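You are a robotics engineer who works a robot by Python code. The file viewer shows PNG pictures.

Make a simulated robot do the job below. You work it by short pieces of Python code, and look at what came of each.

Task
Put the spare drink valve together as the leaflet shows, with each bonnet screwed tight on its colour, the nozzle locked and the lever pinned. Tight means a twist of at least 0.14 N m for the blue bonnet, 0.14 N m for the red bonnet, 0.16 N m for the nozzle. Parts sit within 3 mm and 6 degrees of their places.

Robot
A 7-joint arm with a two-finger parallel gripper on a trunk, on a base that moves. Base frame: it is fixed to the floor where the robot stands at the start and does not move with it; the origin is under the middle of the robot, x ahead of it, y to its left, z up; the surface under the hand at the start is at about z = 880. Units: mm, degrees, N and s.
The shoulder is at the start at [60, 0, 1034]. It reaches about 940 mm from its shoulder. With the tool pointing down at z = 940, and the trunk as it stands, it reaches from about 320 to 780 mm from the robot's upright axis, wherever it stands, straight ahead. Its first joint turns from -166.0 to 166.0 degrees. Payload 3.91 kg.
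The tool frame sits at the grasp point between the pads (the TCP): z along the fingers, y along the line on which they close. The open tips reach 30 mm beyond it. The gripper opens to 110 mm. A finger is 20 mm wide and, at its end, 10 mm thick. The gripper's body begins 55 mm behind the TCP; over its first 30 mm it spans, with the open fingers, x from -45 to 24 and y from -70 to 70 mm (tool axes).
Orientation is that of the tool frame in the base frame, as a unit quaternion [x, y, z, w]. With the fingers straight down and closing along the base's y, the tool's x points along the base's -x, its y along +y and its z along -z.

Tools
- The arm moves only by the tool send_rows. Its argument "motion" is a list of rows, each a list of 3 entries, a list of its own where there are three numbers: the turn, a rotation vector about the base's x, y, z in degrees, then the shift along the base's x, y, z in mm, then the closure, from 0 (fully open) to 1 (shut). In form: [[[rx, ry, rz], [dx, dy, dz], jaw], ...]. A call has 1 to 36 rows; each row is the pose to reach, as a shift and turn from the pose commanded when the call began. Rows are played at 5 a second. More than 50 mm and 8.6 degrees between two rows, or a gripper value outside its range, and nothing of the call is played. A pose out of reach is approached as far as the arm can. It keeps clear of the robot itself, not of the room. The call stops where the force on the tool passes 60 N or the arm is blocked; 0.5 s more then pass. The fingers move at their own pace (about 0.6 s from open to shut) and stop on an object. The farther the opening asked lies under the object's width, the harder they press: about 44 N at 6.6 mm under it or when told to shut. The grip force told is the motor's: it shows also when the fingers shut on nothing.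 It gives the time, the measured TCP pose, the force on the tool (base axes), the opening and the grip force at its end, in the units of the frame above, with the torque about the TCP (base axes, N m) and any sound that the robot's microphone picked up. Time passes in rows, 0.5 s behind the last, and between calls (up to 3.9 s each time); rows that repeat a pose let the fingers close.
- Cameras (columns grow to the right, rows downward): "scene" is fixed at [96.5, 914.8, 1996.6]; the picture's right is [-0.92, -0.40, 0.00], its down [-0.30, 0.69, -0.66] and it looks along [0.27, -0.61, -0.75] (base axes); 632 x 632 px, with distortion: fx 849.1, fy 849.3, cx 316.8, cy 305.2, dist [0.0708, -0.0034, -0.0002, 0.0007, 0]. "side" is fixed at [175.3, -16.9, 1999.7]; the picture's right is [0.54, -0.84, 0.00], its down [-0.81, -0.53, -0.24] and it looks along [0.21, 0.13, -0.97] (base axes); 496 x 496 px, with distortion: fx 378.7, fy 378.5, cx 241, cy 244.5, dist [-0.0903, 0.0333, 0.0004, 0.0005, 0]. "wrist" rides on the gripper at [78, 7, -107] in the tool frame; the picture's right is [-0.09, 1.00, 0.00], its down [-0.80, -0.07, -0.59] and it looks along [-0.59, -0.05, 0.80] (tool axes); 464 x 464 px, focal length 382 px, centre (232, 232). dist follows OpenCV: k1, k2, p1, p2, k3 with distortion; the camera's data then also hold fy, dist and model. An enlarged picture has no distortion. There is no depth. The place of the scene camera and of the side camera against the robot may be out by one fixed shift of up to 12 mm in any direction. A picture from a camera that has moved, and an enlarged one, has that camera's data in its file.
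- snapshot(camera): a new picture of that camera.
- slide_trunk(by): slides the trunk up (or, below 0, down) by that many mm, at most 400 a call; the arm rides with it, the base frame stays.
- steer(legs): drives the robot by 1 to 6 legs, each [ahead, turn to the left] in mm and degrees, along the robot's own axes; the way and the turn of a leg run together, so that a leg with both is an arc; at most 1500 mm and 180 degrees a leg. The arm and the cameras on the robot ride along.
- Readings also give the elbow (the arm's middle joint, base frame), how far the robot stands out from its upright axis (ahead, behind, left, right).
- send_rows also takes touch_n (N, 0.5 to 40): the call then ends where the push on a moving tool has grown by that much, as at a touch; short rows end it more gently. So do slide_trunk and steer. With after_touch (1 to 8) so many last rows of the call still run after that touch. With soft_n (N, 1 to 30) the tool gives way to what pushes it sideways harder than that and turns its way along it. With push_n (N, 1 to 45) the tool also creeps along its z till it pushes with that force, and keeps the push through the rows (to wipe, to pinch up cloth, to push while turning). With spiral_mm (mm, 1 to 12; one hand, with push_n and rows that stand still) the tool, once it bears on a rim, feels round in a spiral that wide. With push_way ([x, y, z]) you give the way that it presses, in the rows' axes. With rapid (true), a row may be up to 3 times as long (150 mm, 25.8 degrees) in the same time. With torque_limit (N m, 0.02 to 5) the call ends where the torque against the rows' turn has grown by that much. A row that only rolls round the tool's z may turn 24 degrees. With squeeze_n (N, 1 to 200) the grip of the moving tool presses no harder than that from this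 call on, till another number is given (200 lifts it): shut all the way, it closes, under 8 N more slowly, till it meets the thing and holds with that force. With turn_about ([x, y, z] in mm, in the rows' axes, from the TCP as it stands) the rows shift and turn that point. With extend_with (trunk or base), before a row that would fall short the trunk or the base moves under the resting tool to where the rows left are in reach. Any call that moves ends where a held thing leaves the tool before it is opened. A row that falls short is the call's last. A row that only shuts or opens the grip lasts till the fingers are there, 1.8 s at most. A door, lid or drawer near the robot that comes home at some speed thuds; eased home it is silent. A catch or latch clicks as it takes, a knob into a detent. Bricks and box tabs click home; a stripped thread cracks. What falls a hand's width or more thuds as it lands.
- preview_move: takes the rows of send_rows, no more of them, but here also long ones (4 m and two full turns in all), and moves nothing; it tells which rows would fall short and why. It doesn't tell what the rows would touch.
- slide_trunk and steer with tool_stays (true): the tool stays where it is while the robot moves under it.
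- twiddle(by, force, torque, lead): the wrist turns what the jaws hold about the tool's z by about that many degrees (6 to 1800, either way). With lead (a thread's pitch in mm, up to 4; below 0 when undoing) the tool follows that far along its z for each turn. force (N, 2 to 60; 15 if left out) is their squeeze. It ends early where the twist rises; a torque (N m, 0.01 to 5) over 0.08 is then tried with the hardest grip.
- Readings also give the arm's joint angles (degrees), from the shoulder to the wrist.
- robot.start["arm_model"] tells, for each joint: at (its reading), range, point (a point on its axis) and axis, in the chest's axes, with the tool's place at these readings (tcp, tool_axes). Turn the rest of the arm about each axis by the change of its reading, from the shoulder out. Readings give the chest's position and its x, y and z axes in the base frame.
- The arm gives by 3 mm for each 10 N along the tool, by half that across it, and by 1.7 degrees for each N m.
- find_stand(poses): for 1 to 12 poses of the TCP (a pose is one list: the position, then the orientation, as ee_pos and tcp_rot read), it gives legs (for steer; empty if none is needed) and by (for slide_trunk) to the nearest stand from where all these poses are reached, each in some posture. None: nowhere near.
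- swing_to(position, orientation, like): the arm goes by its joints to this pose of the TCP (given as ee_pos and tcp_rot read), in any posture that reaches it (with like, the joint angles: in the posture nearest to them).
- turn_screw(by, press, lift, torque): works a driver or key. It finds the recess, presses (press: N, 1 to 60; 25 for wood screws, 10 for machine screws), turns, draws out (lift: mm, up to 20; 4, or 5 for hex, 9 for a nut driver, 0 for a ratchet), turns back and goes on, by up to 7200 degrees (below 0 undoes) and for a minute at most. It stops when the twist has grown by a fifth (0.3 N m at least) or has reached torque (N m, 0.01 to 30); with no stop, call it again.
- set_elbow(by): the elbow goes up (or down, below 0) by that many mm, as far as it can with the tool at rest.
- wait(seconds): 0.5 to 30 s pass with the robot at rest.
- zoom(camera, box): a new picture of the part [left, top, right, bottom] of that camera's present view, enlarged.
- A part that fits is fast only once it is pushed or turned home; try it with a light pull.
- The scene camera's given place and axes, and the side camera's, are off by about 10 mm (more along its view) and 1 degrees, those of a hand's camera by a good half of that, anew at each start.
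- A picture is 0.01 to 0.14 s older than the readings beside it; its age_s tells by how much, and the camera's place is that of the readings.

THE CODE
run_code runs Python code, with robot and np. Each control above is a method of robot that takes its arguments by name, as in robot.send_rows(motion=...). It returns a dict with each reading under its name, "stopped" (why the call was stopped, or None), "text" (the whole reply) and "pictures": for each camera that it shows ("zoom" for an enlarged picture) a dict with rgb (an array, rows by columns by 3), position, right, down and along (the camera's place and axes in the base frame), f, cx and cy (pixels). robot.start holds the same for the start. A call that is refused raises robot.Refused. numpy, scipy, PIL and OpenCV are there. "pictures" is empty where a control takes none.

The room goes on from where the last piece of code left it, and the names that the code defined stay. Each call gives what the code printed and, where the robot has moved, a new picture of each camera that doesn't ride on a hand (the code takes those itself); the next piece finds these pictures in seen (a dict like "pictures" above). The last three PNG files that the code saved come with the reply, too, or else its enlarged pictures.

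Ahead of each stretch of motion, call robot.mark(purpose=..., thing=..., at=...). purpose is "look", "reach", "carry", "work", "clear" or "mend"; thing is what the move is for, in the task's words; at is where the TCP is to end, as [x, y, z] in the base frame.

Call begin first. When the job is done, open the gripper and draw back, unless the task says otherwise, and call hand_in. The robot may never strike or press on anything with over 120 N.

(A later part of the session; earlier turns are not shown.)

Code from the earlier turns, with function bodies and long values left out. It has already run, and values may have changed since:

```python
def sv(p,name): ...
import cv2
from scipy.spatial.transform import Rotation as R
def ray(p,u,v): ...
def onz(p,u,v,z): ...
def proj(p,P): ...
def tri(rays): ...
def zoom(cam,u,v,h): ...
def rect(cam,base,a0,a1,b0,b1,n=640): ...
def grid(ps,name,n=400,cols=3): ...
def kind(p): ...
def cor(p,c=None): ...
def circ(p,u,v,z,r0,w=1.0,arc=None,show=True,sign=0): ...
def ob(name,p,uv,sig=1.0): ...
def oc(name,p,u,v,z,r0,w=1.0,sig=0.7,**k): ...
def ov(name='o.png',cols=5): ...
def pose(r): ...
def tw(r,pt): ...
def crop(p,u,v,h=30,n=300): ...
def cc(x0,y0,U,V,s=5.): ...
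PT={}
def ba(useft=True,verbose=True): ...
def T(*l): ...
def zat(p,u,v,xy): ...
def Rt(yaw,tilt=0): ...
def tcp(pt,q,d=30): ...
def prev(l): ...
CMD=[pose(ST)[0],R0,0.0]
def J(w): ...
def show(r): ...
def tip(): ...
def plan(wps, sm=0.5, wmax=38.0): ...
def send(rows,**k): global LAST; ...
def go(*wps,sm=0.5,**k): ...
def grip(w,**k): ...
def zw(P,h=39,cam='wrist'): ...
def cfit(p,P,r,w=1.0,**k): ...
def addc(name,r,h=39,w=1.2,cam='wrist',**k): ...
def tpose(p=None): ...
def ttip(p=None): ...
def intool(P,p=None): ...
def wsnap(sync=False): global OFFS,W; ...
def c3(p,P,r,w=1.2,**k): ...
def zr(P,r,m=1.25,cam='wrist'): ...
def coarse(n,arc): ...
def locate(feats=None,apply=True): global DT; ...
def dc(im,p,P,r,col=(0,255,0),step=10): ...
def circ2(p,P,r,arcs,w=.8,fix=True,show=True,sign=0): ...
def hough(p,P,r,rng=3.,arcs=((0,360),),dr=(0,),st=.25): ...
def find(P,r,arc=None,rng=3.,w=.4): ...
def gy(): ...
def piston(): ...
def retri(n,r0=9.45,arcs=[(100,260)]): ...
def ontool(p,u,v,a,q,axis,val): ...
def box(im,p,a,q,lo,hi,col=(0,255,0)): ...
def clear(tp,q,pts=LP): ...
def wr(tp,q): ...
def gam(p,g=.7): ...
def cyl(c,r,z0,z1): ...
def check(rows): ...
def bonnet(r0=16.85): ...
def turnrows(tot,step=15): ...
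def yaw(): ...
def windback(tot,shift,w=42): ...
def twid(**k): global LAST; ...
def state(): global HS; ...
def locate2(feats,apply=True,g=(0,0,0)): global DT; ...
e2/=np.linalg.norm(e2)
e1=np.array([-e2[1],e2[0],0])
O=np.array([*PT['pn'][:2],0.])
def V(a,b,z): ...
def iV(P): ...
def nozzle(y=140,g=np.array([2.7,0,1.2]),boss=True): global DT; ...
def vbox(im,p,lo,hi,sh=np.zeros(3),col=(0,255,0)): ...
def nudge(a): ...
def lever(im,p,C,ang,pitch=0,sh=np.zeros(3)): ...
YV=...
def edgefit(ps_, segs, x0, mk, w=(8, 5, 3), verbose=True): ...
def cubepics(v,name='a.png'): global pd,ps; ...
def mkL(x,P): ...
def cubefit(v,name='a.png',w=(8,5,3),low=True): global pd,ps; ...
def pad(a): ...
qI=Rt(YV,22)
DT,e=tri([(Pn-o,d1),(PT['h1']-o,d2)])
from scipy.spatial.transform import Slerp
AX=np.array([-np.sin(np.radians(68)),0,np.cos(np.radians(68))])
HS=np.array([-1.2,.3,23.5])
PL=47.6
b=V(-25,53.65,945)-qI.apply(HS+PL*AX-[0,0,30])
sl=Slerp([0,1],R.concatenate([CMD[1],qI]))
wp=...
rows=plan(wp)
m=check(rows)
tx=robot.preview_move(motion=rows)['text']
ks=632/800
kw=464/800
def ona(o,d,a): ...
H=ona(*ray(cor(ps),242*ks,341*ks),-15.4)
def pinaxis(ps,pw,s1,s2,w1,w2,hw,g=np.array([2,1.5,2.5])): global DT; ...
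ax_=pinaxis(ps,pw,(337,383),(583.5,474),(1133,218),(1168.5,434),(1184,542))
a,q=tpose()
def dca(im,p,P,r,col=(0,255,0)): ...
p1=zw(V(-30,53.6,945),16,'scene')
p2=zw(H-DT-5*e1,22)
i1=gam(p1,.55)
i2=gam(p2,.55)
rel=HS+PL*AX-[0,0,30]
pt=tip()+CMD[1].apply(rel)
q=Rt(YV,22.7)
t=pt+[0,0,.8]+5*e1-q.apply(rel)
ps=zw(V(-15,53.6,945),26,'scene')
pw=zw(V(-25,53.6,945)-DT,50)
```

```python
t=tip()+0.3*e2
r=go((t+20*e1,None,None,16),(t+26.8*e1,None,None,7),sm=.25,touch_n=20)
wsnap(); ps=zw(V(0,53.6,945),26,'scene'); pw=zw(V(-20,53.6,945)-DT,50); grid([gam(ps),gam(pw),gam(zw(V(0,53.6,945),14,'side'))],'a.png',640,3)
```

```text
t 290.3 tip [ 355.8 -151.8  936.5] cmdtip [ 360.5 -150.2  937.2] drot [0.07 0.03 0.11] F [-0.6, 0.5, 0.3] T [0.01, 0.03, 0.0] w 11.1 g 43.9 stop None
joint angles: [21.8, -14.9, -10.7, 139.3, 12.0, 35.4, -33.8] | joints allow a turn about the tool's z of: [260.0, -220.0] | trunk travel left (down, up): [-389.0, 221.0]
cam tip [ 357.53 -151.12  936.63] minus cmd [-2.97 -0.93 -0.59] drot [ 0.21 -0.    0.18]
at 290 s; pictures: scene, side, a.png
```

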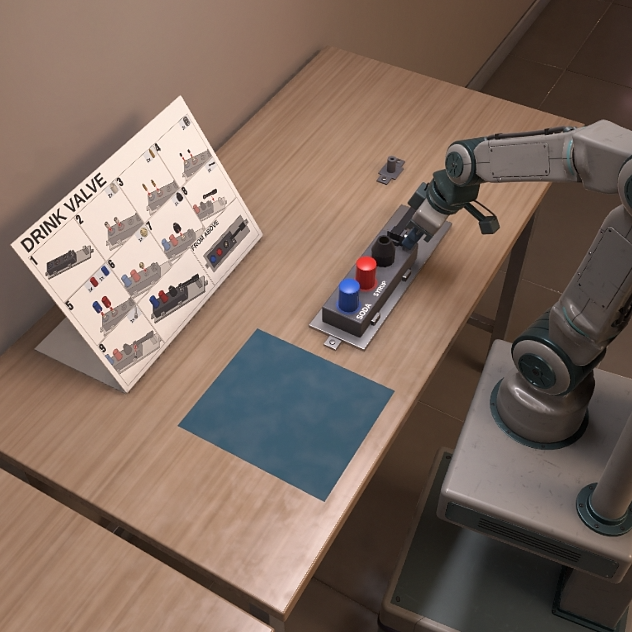

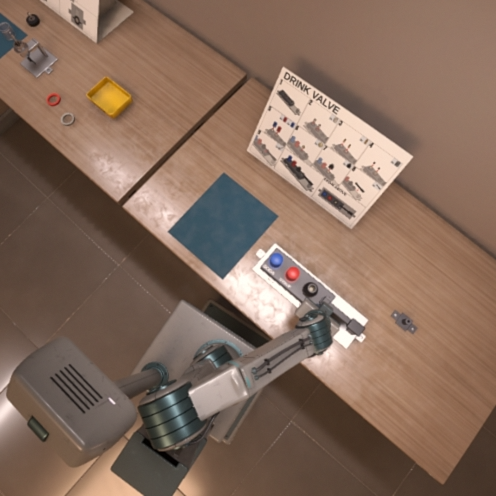

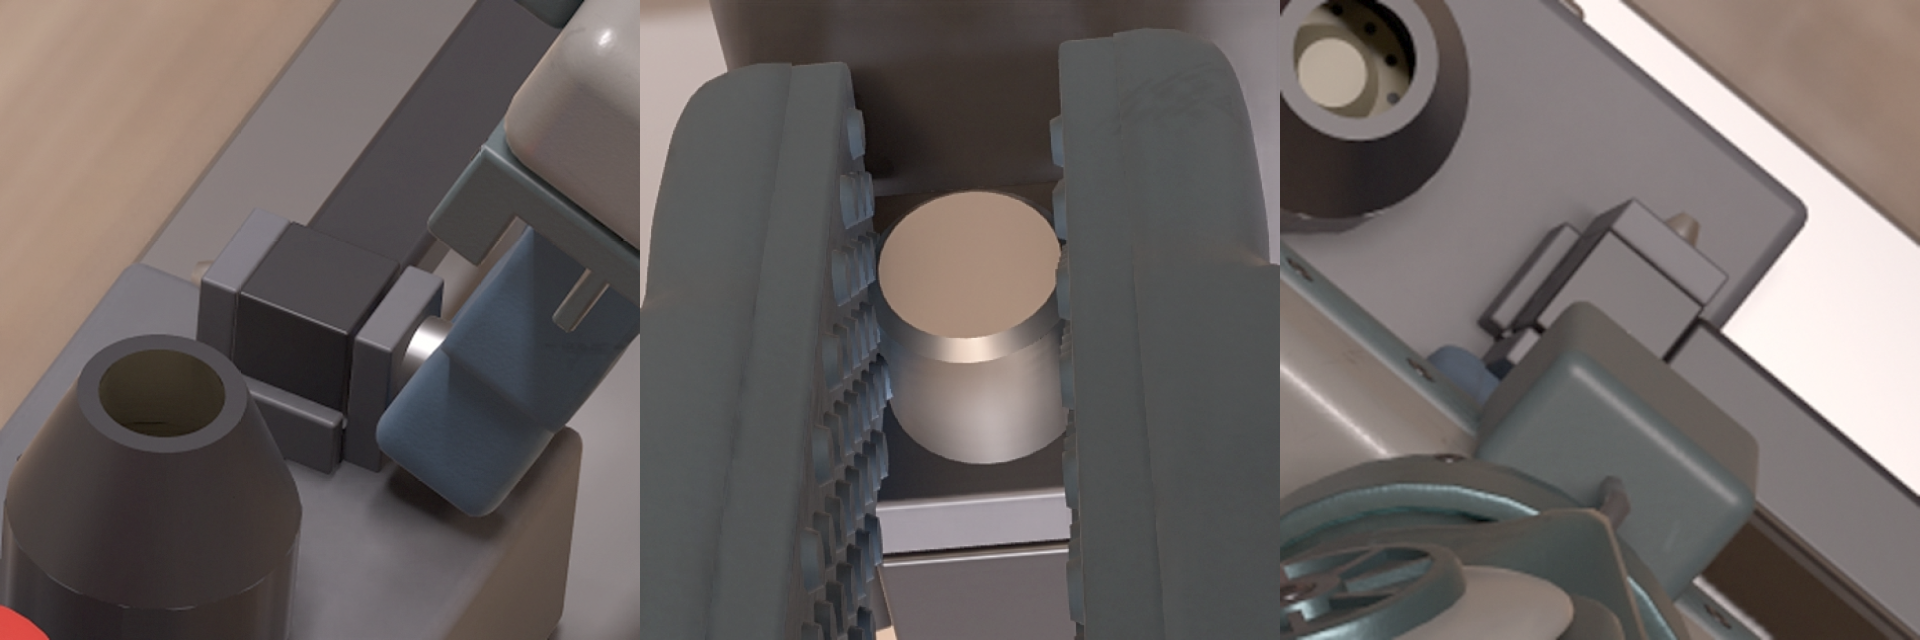

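```python
r=go((tip()+2.2*e1,None,None,4),sm=.25)
ps=zw(V(0,53.6,945),26,'scene'); grid([gam(ps),gam(zw(V(0,53.6,945),14,'side'))],'a.png',640,2)
```

```text
t 291.3 tip [ 355.9 -151.8  936.6] cmdtip [ 362.7 -150.5  937.2] drot [0.34 0.26 0.05] F [-9.0, 1.4, 0.8] T [0.01, 0.2, -0.05] w 11.1 g 44.1 stop None
joint angles: [21.8, -14.5, -10.6, 138.9, 11.8, 35.8, -33.4] | joints allow a turn about the tool's z of: [260.0, -220.0] | trunk travel left (down, up): [-389.0, 221.0]
at 291 s; pictures: scene, side, a.png
```

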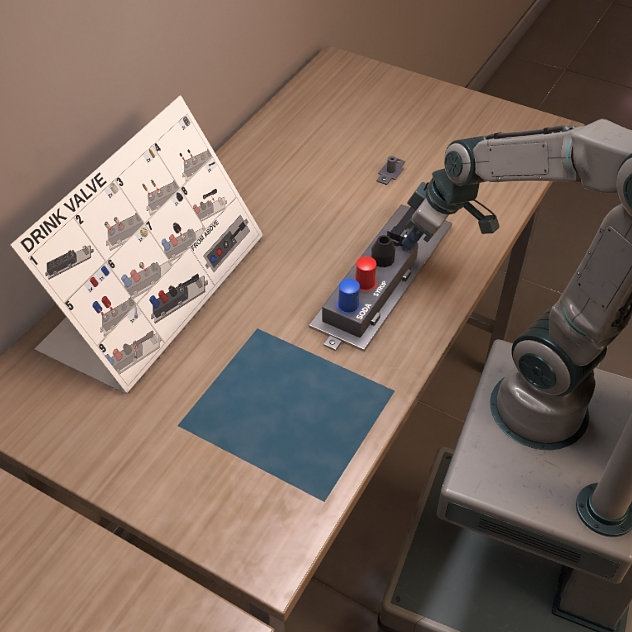

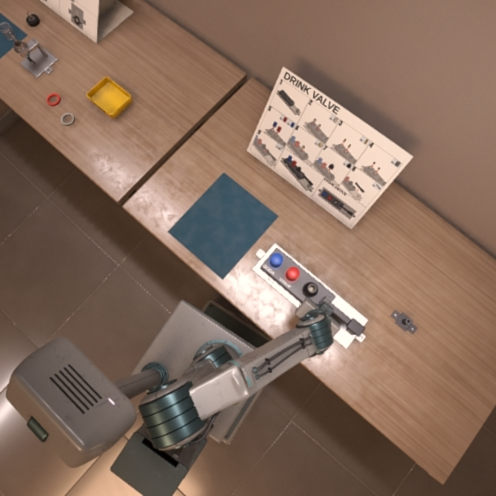

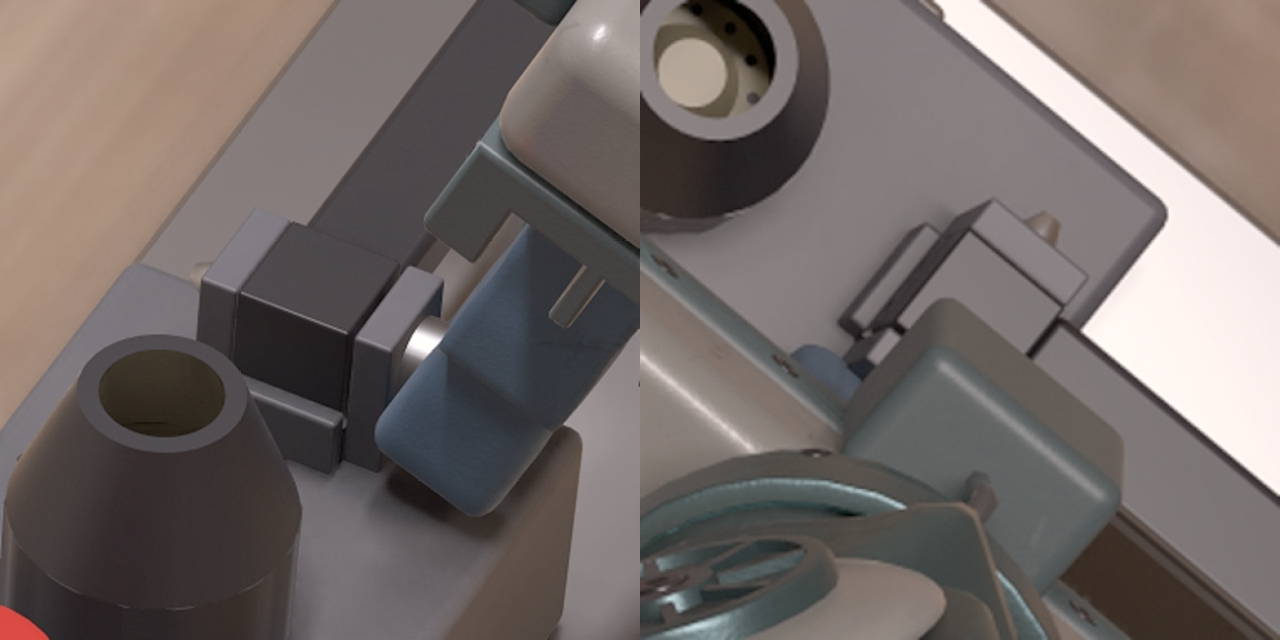

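```python
def pintip():
    p=zw(V(18,53.6,945),8,'side'); return p
pa=pintip()
r=go((tip()-2.9*e1,None,None,5),sm=.25)
pb_=pintip(); grid([gam(pa),gam(pb_)],'a.png',640,2)
```

```text
t 292.4 tip [ 355.8 -151.7  936.5] cmdtip [ 359.8 -150.1  937.2] drot [0.21 0.02 0.02] F [-0.5, -0.3, -0.2] T [0.0, -0.01, 0.03] w 11.1 g 43.7 stop None
joint angles: [21.8, -14.9, -10.7, 139.3, 11.9, 35.4, -33.6] | joints allow a turn about the tool's z of: [260.0, -220.0] | trunk travel left (down, up): [-389.0, 221.0]
at 292 s; pictures: scene, side, a.png
```

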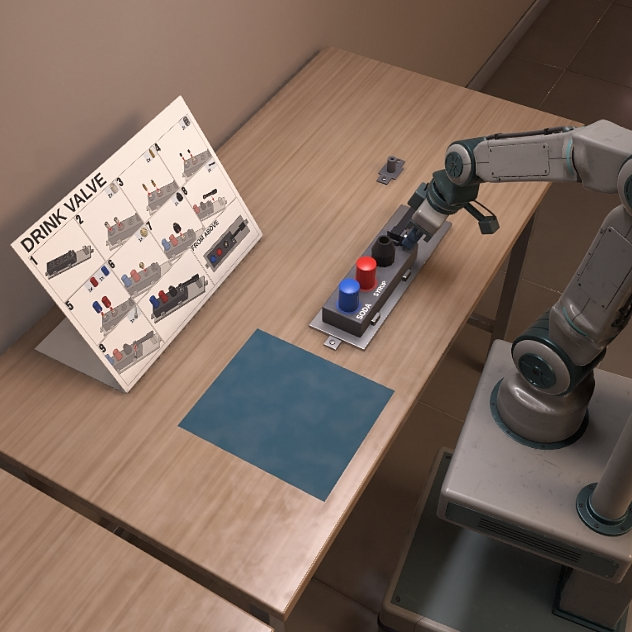

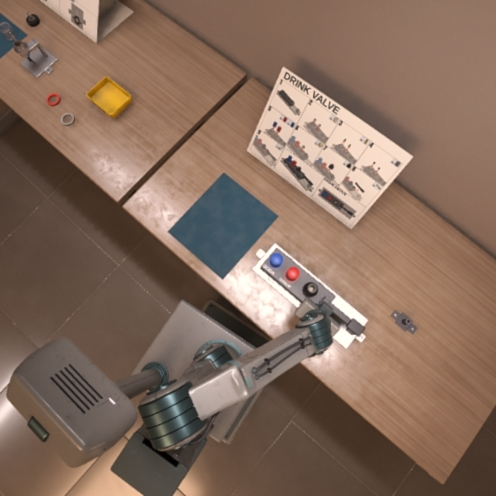

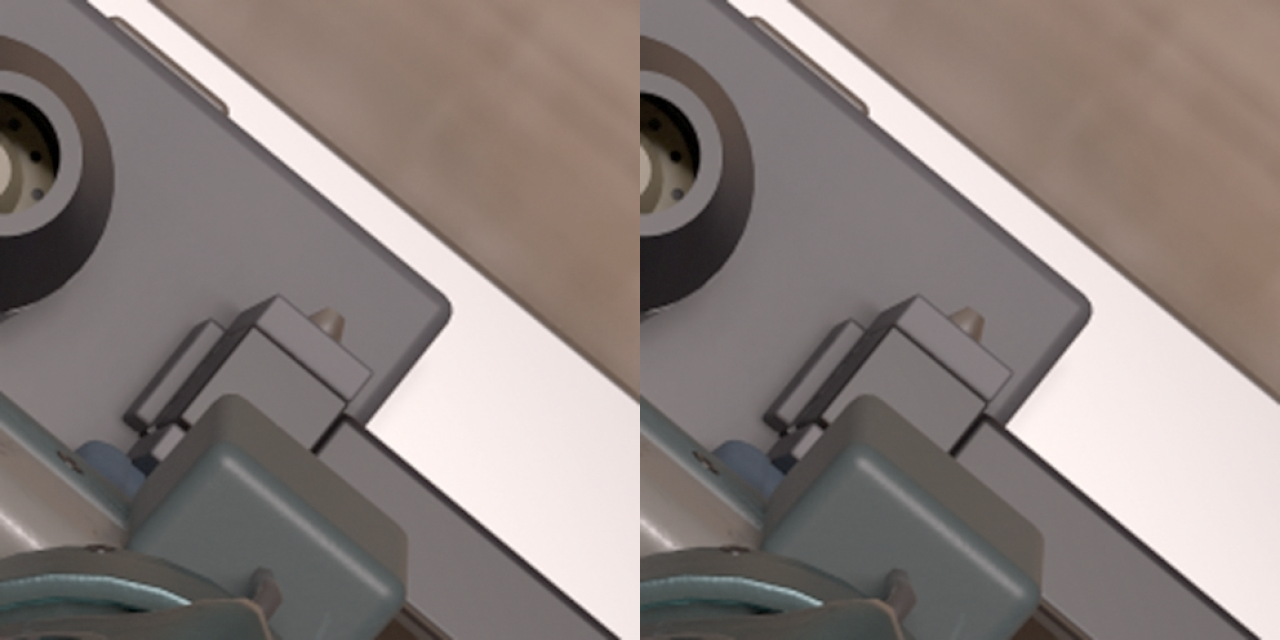

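```python
r=go((tip()-1.0*e1,None,None,4),sm=.2)
pb_=pintip(); grid([gam(pa),gam(pb_)],'a.png',640,2)
```

```text
t 293.1 tip [ 355.8 -151.7  936.4] cmdtip [ 358.8 -150.   937.2] drot [0.21 0.02 0.02] F [0.3, 0.9, -0.6] T [0.02, 0.03, 0.02] w 11.1 g 44.0 stop None
joint angles: [21.7, -15.0, -10.7, 139.3, 12.0, 35.3, -33.7] | joints allow a turn about the tool's z of: [260.0, -220.0] | trunk travel left (down, up): [-389.0, 221.0]
at 293 s; pictures: scene, side, a.png
```

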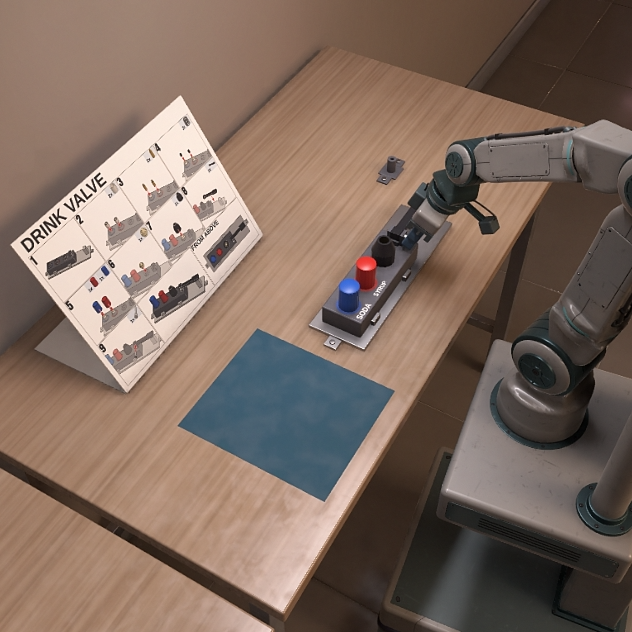

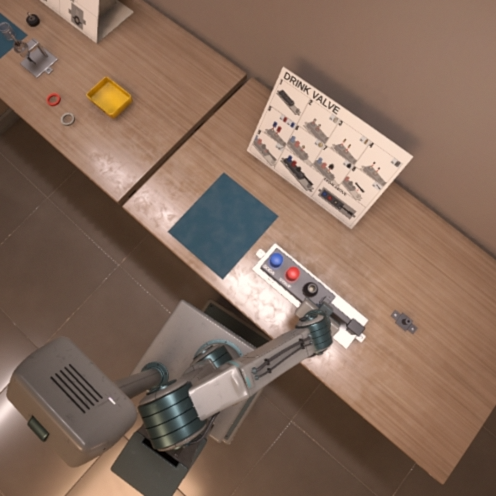

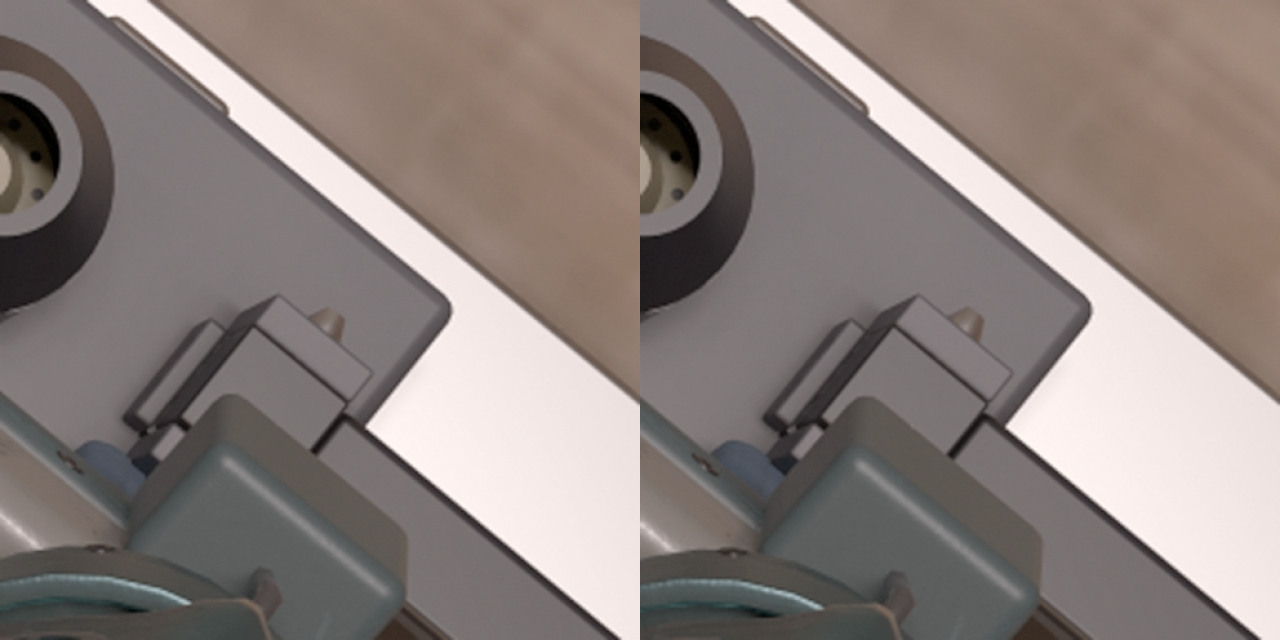

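```python
r=go((tip()-1.3*e1,None,None,4),sm=.2)
pb_=pintip(); grid([gam(pa),gam(pb_)],'a.png',640,2)
```

```text
t 294.0 tip [ 355.  -150.7  935.4] cmdtip [ 357.5 -149.8  937.2] drot [0.21 0.02 0.02] F [0.5, 0.0, -1.7] T [0.04, 0.03, 0.04] w 11.1 g 44.2 stop None
joint angles: [21.8, -15.3, -10.7, 139.5, 11.8, 35.5, -33.6] | joints allow a turn about the tool's z of: [260.0, -220.0] | trunk travel left (down, up): [-389.0, 221.0]
at 294 s; pictures: scene, side, a.png
```

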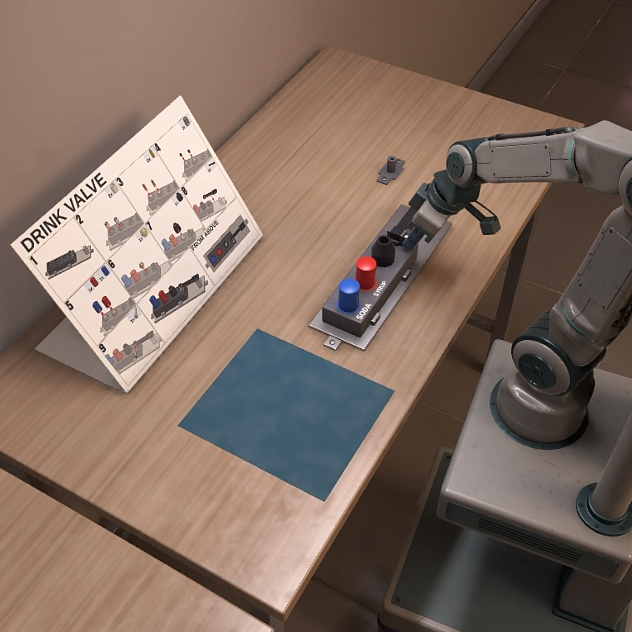

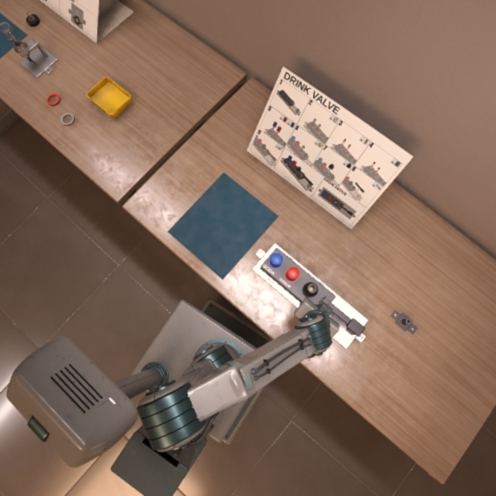

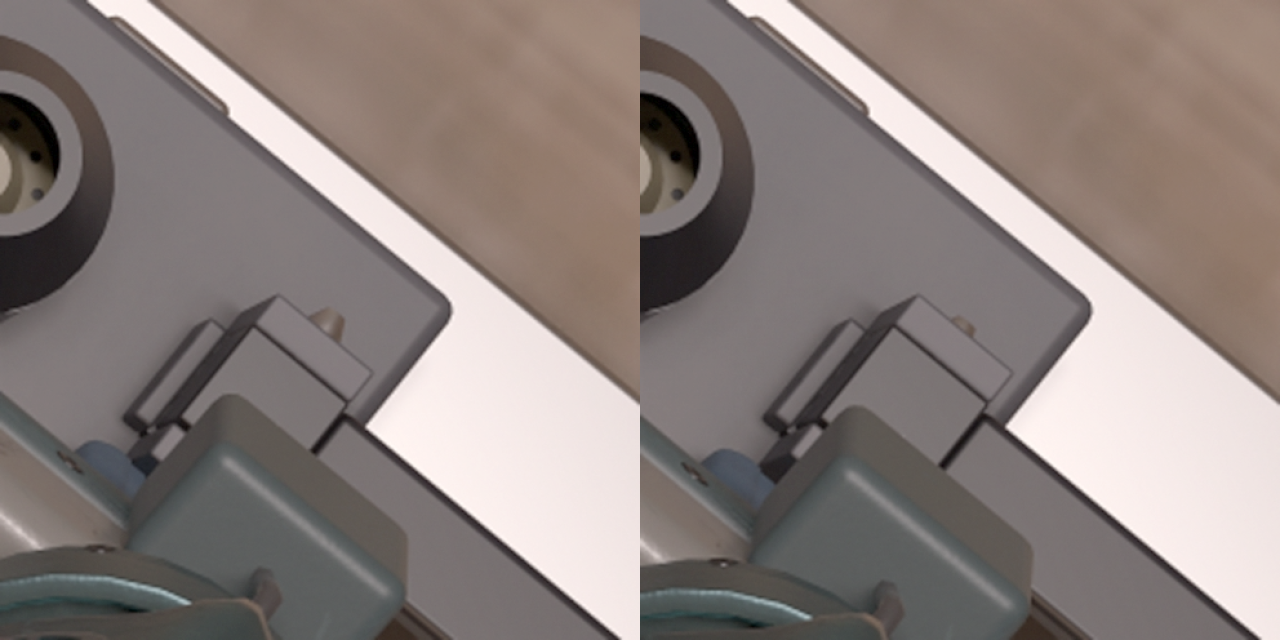

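```python
r=go((tip()+7.6*e1,None,None,7),sm=.25)
pb_=pintip(); ps=zw(V(-10,53.6,945),16,'scene'); grid([gam(pa),gam(pb_),gam(ps)],'a.png',640,3)
```

```text
t 295.5 tip [ 356.2 -151.8  936.7] cmdtip [ 365.1 -150.8  937.2] drot [0.33 0.49 0.16] F [-14.0, 2.6, 3.2] T [0.03, 0.2, -0.02] w 11.1 g 43.9 stop None
joint angles: [21.7, -14.4, -10.5, 138.8, 11.7, 35.8, -33.2] | joints allow a turn about the tool's z of: [260.0, -220.0] | trunk travel left (down, up): [-389.0, 221.0]
at 296 s; pictures: scene, side, a.png
```

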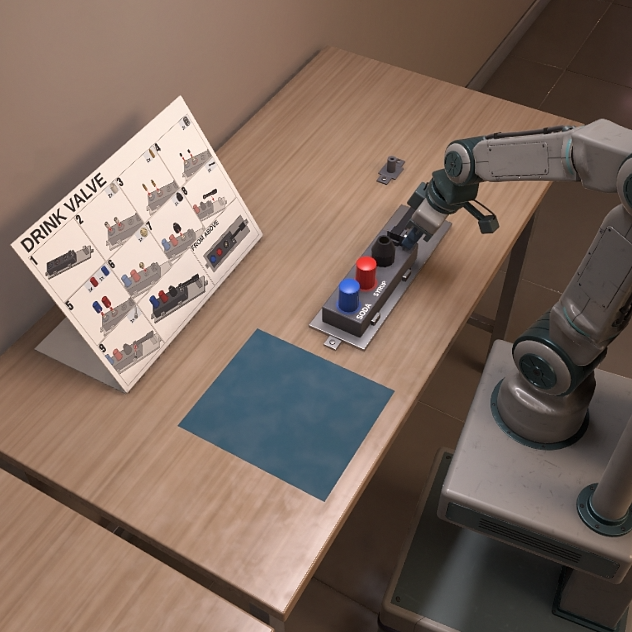

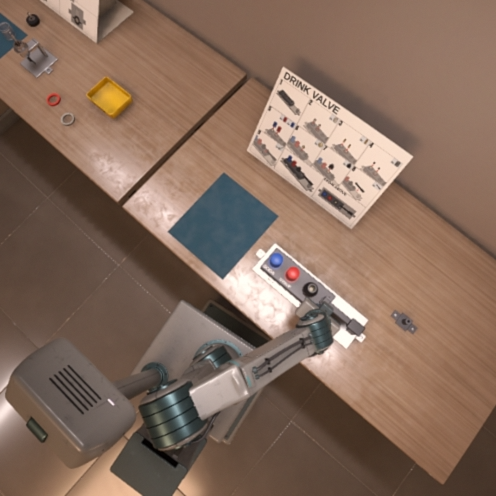

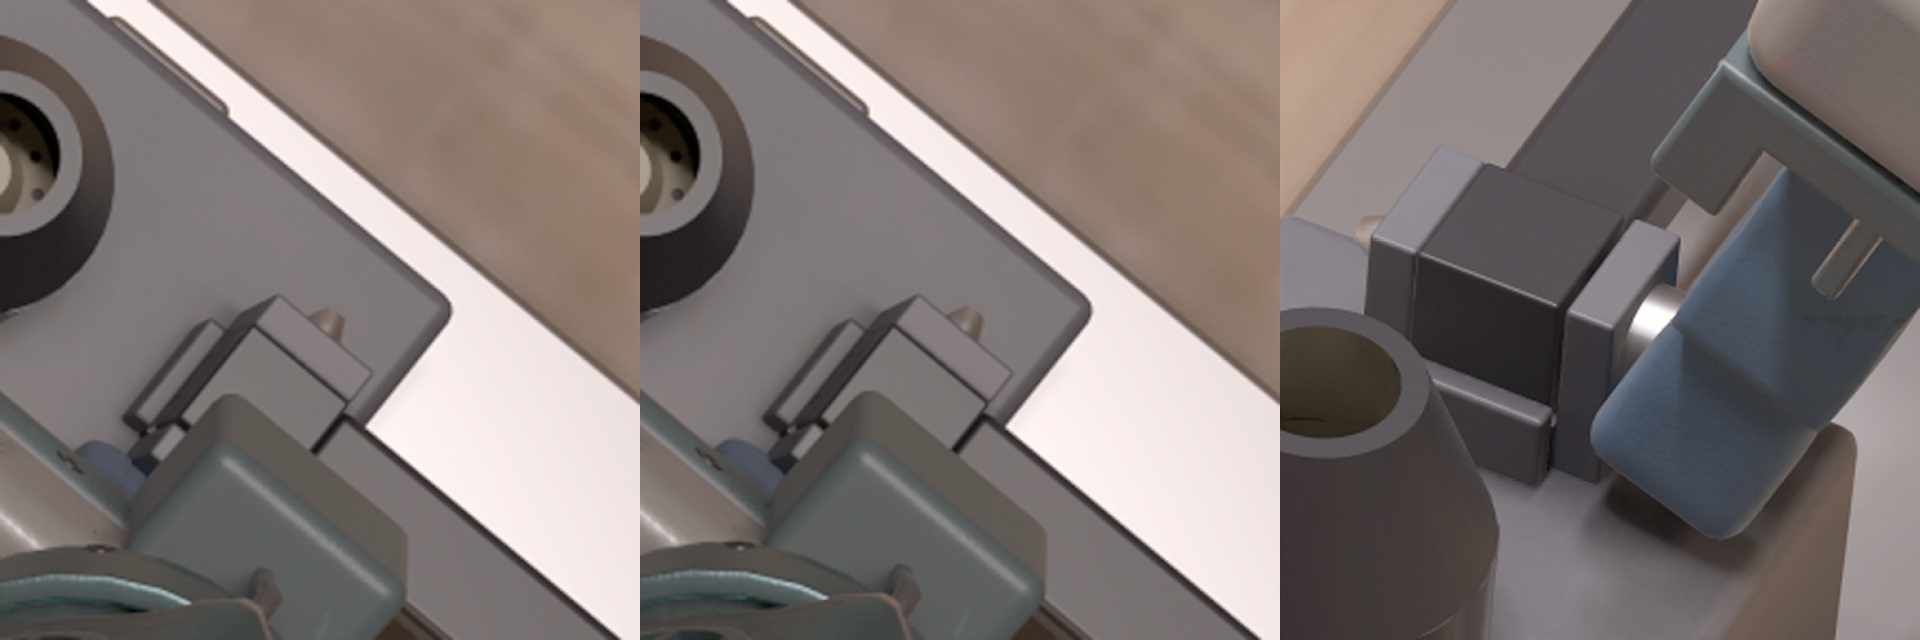

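```python
robot.mark(purpose='clear',thing='pin',at=list(CMD[0]-4*e1))
d=(-4.0*e1).tolist()
r=send([[[0,0,0],(-2*e1).tolist(),1.],[[0,0,0],d,1.],[[0,0,0],d,J(30)],[[0,0,0],d,J(30)]])
wsnap(); pb_=pintip(); ps=zw(V(-10,53.6,945),16,'scene'); pw=zw(V(-20,53.6,945)-DT,50); grid([gam(pw),gam(pb_),gam(ps)],'a.png',640,3)
```

```text
t 296.6 tip [ 356.3 -152.1  936.3] cmdtip [ 361.1 -150.3  937.2] drot [0.21 0.02 0.02] F [0.1, -0.3, 0.3] T [0.02, -0.01, -0.01] w 30.3 g 0.1 stop None
mean force: [0.19, -0.1, 0.36] | joint angles: [21.7, -14.8, -10.7, 139.1, 11.8, 35.4, -33.6] | joints allow a turn about the tool's z of: [260.0, -220.0] | trunk travel left (down, up): [-389.0, 221.0]
cam tip [ 358.3  -151.88  935.02] minus cmd [-2.8  -1.61 -2.2 ] drot [0.17 0.11 0.04]
at 297 s; pictures: scene, side, a.png
```

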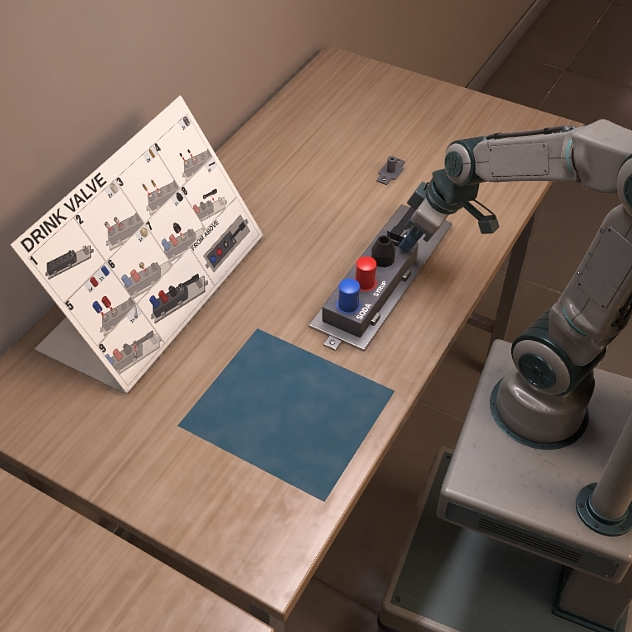

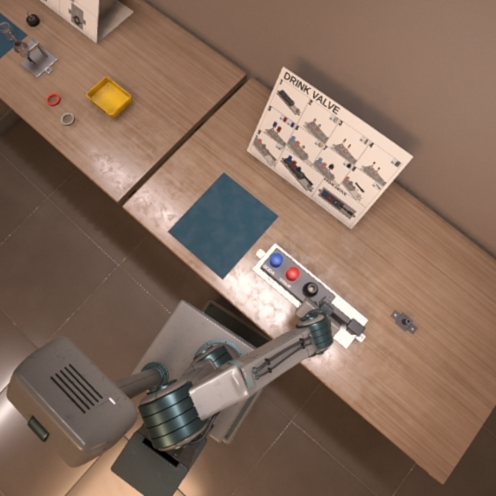

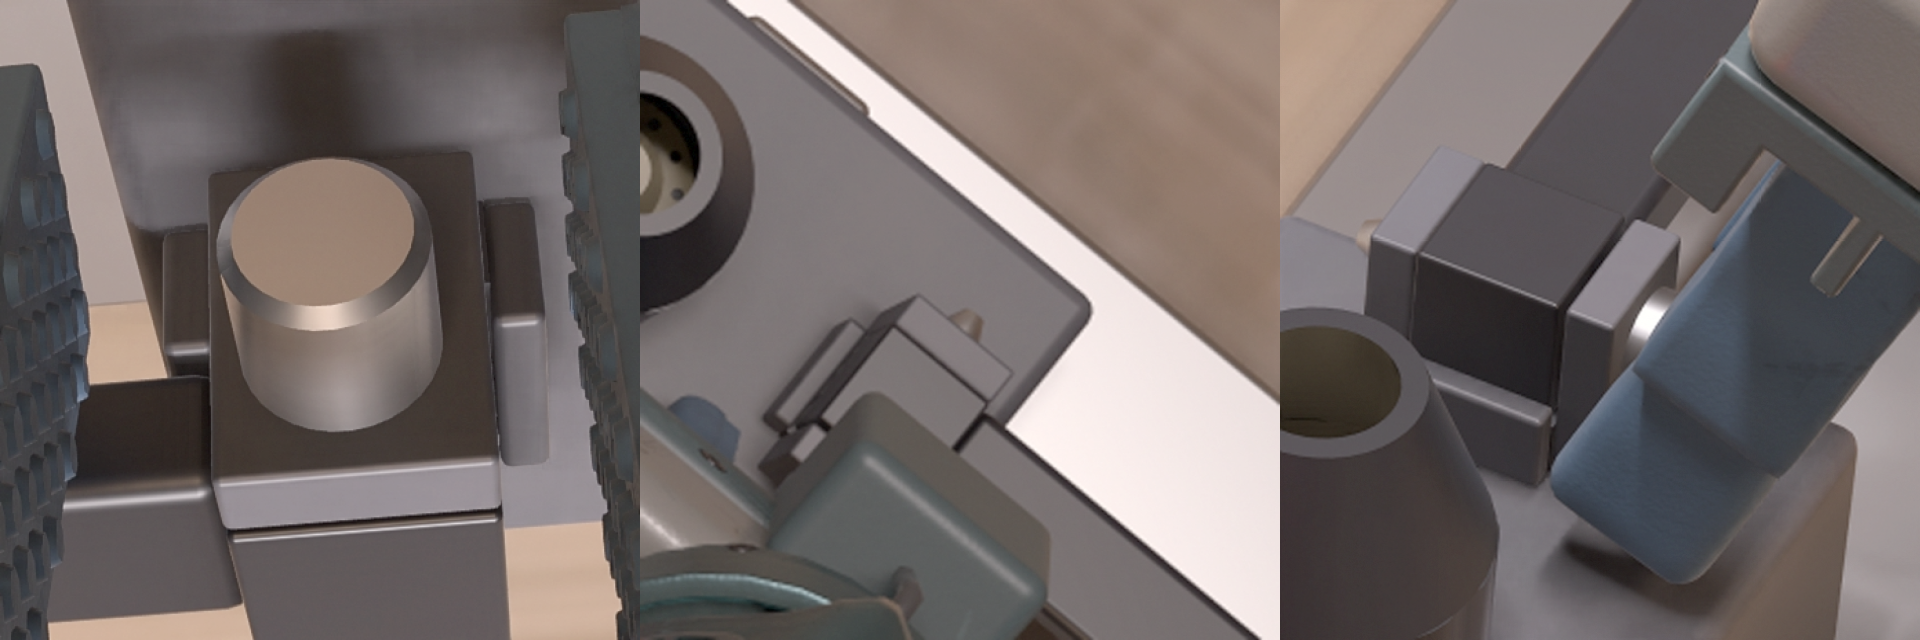

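```python
t=tip(); e=t+[-25,-25,135]
robot.mark(purpose='clear',thing='drink valve',at=list(tcp(e,Rt(YV,15))))
r=go((t-CMD[1].apply([0,0,45]),None,30,80),(e,Rt(YV,15),80,150))
wsnap(); sv(W,'w.png')
pd=zw(V(0,53.6,945),12,'side'); i1=gam(pd)
for a_,rr in ((-27.6,5.48),(-15.4,6.3),(20,1.2)): dca(i1,pd,V(a_,53.3,944.4),rr)
ps=zw(V(0,53.6,945),20,'scene'); i2=gam(ps)
for a_,rr in ((-27.6,5.48),(-15.4,6.3),(20,1.2)): dca(i2,ps,V(a_,53.3,944.4),rr)
grid([i1,i2,gam(zw(V(0,25,940),70,'side'),.9),gam(zw(V(0,15,940),90,'scene'),.9)],'a.png',700,2)
for n,r0 in (('tr',16.85),('tb',16.85)): print(n,cfit(zw(PT[n],30,'scene'),PT[n],r0,.7,show=False)[1]-PT[n])
print(cfit(zw(V(0,0,975),30,'scene'),V(0,0,975),11.93,.7,show=False)[1]-V(0,0,975))
```

```text
t 298.8 tip [ 334.1 -175.2 1070.2] cmdtip [ 336.1 -175.3 1072.2] drot [0.29 0.25 0.1 ] F [0.2, 0.1, -0.2] T [0.02, 0.01, -0.03] w 80.2 g 0.1 stop None
joint angles: [24.6, -17.9, -10.3, 116.8, 4.2, 67.8, -28.5] | joints allow a turn about the tool's z of: [270.0, -220.0] | trunk travel left (down, up): [-389.0, 221.0]
cam tip [ 335.43 -176.37 1070.37] minus cmd [-0.67 -1.1  -1.85] drot [0.44 0.22 0.06]
tr [ 0.03  -0.117  0.   ]
tb [-0.019 -0.047  0.   ]
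[0.    0.053 0.   ]
at 299 s; pictures: scene, side, w.png, a.png
```

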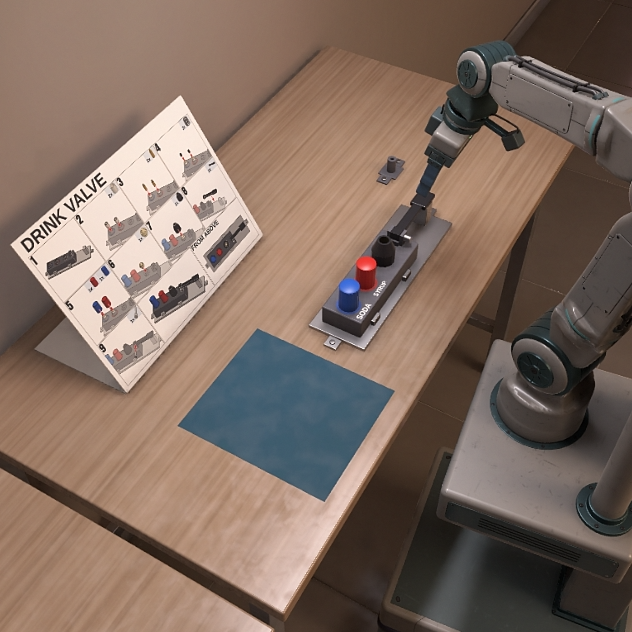

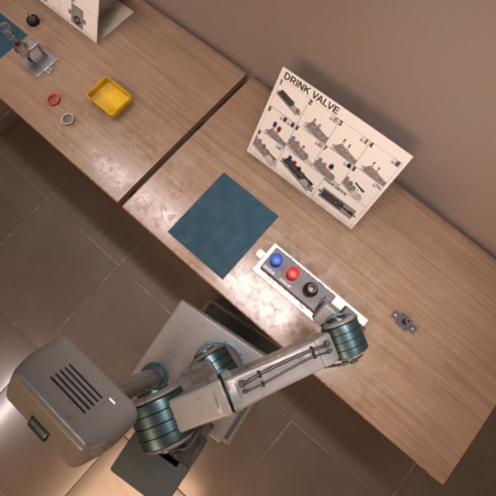

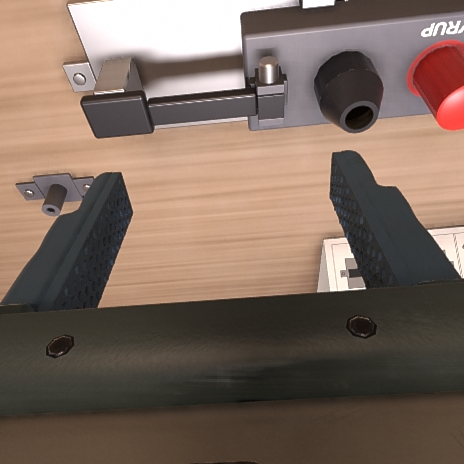

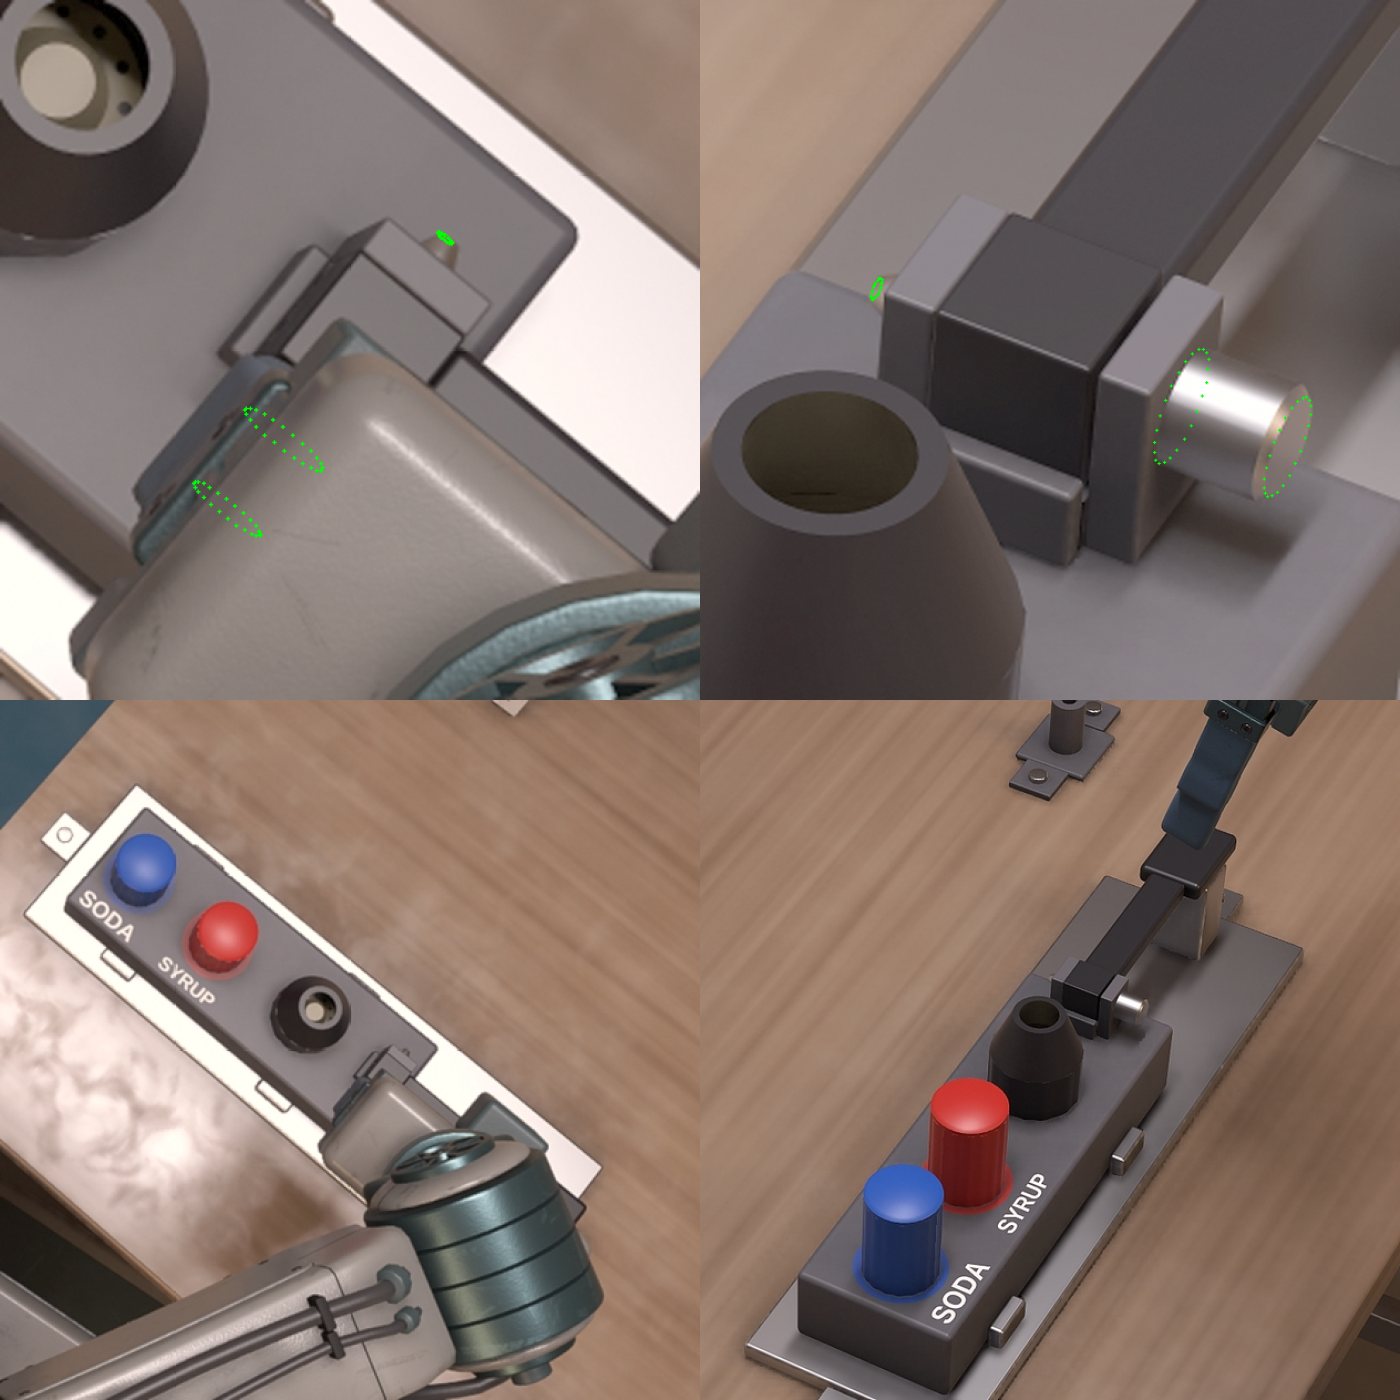

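Request:
hand_in()

```text
Handed in.
```

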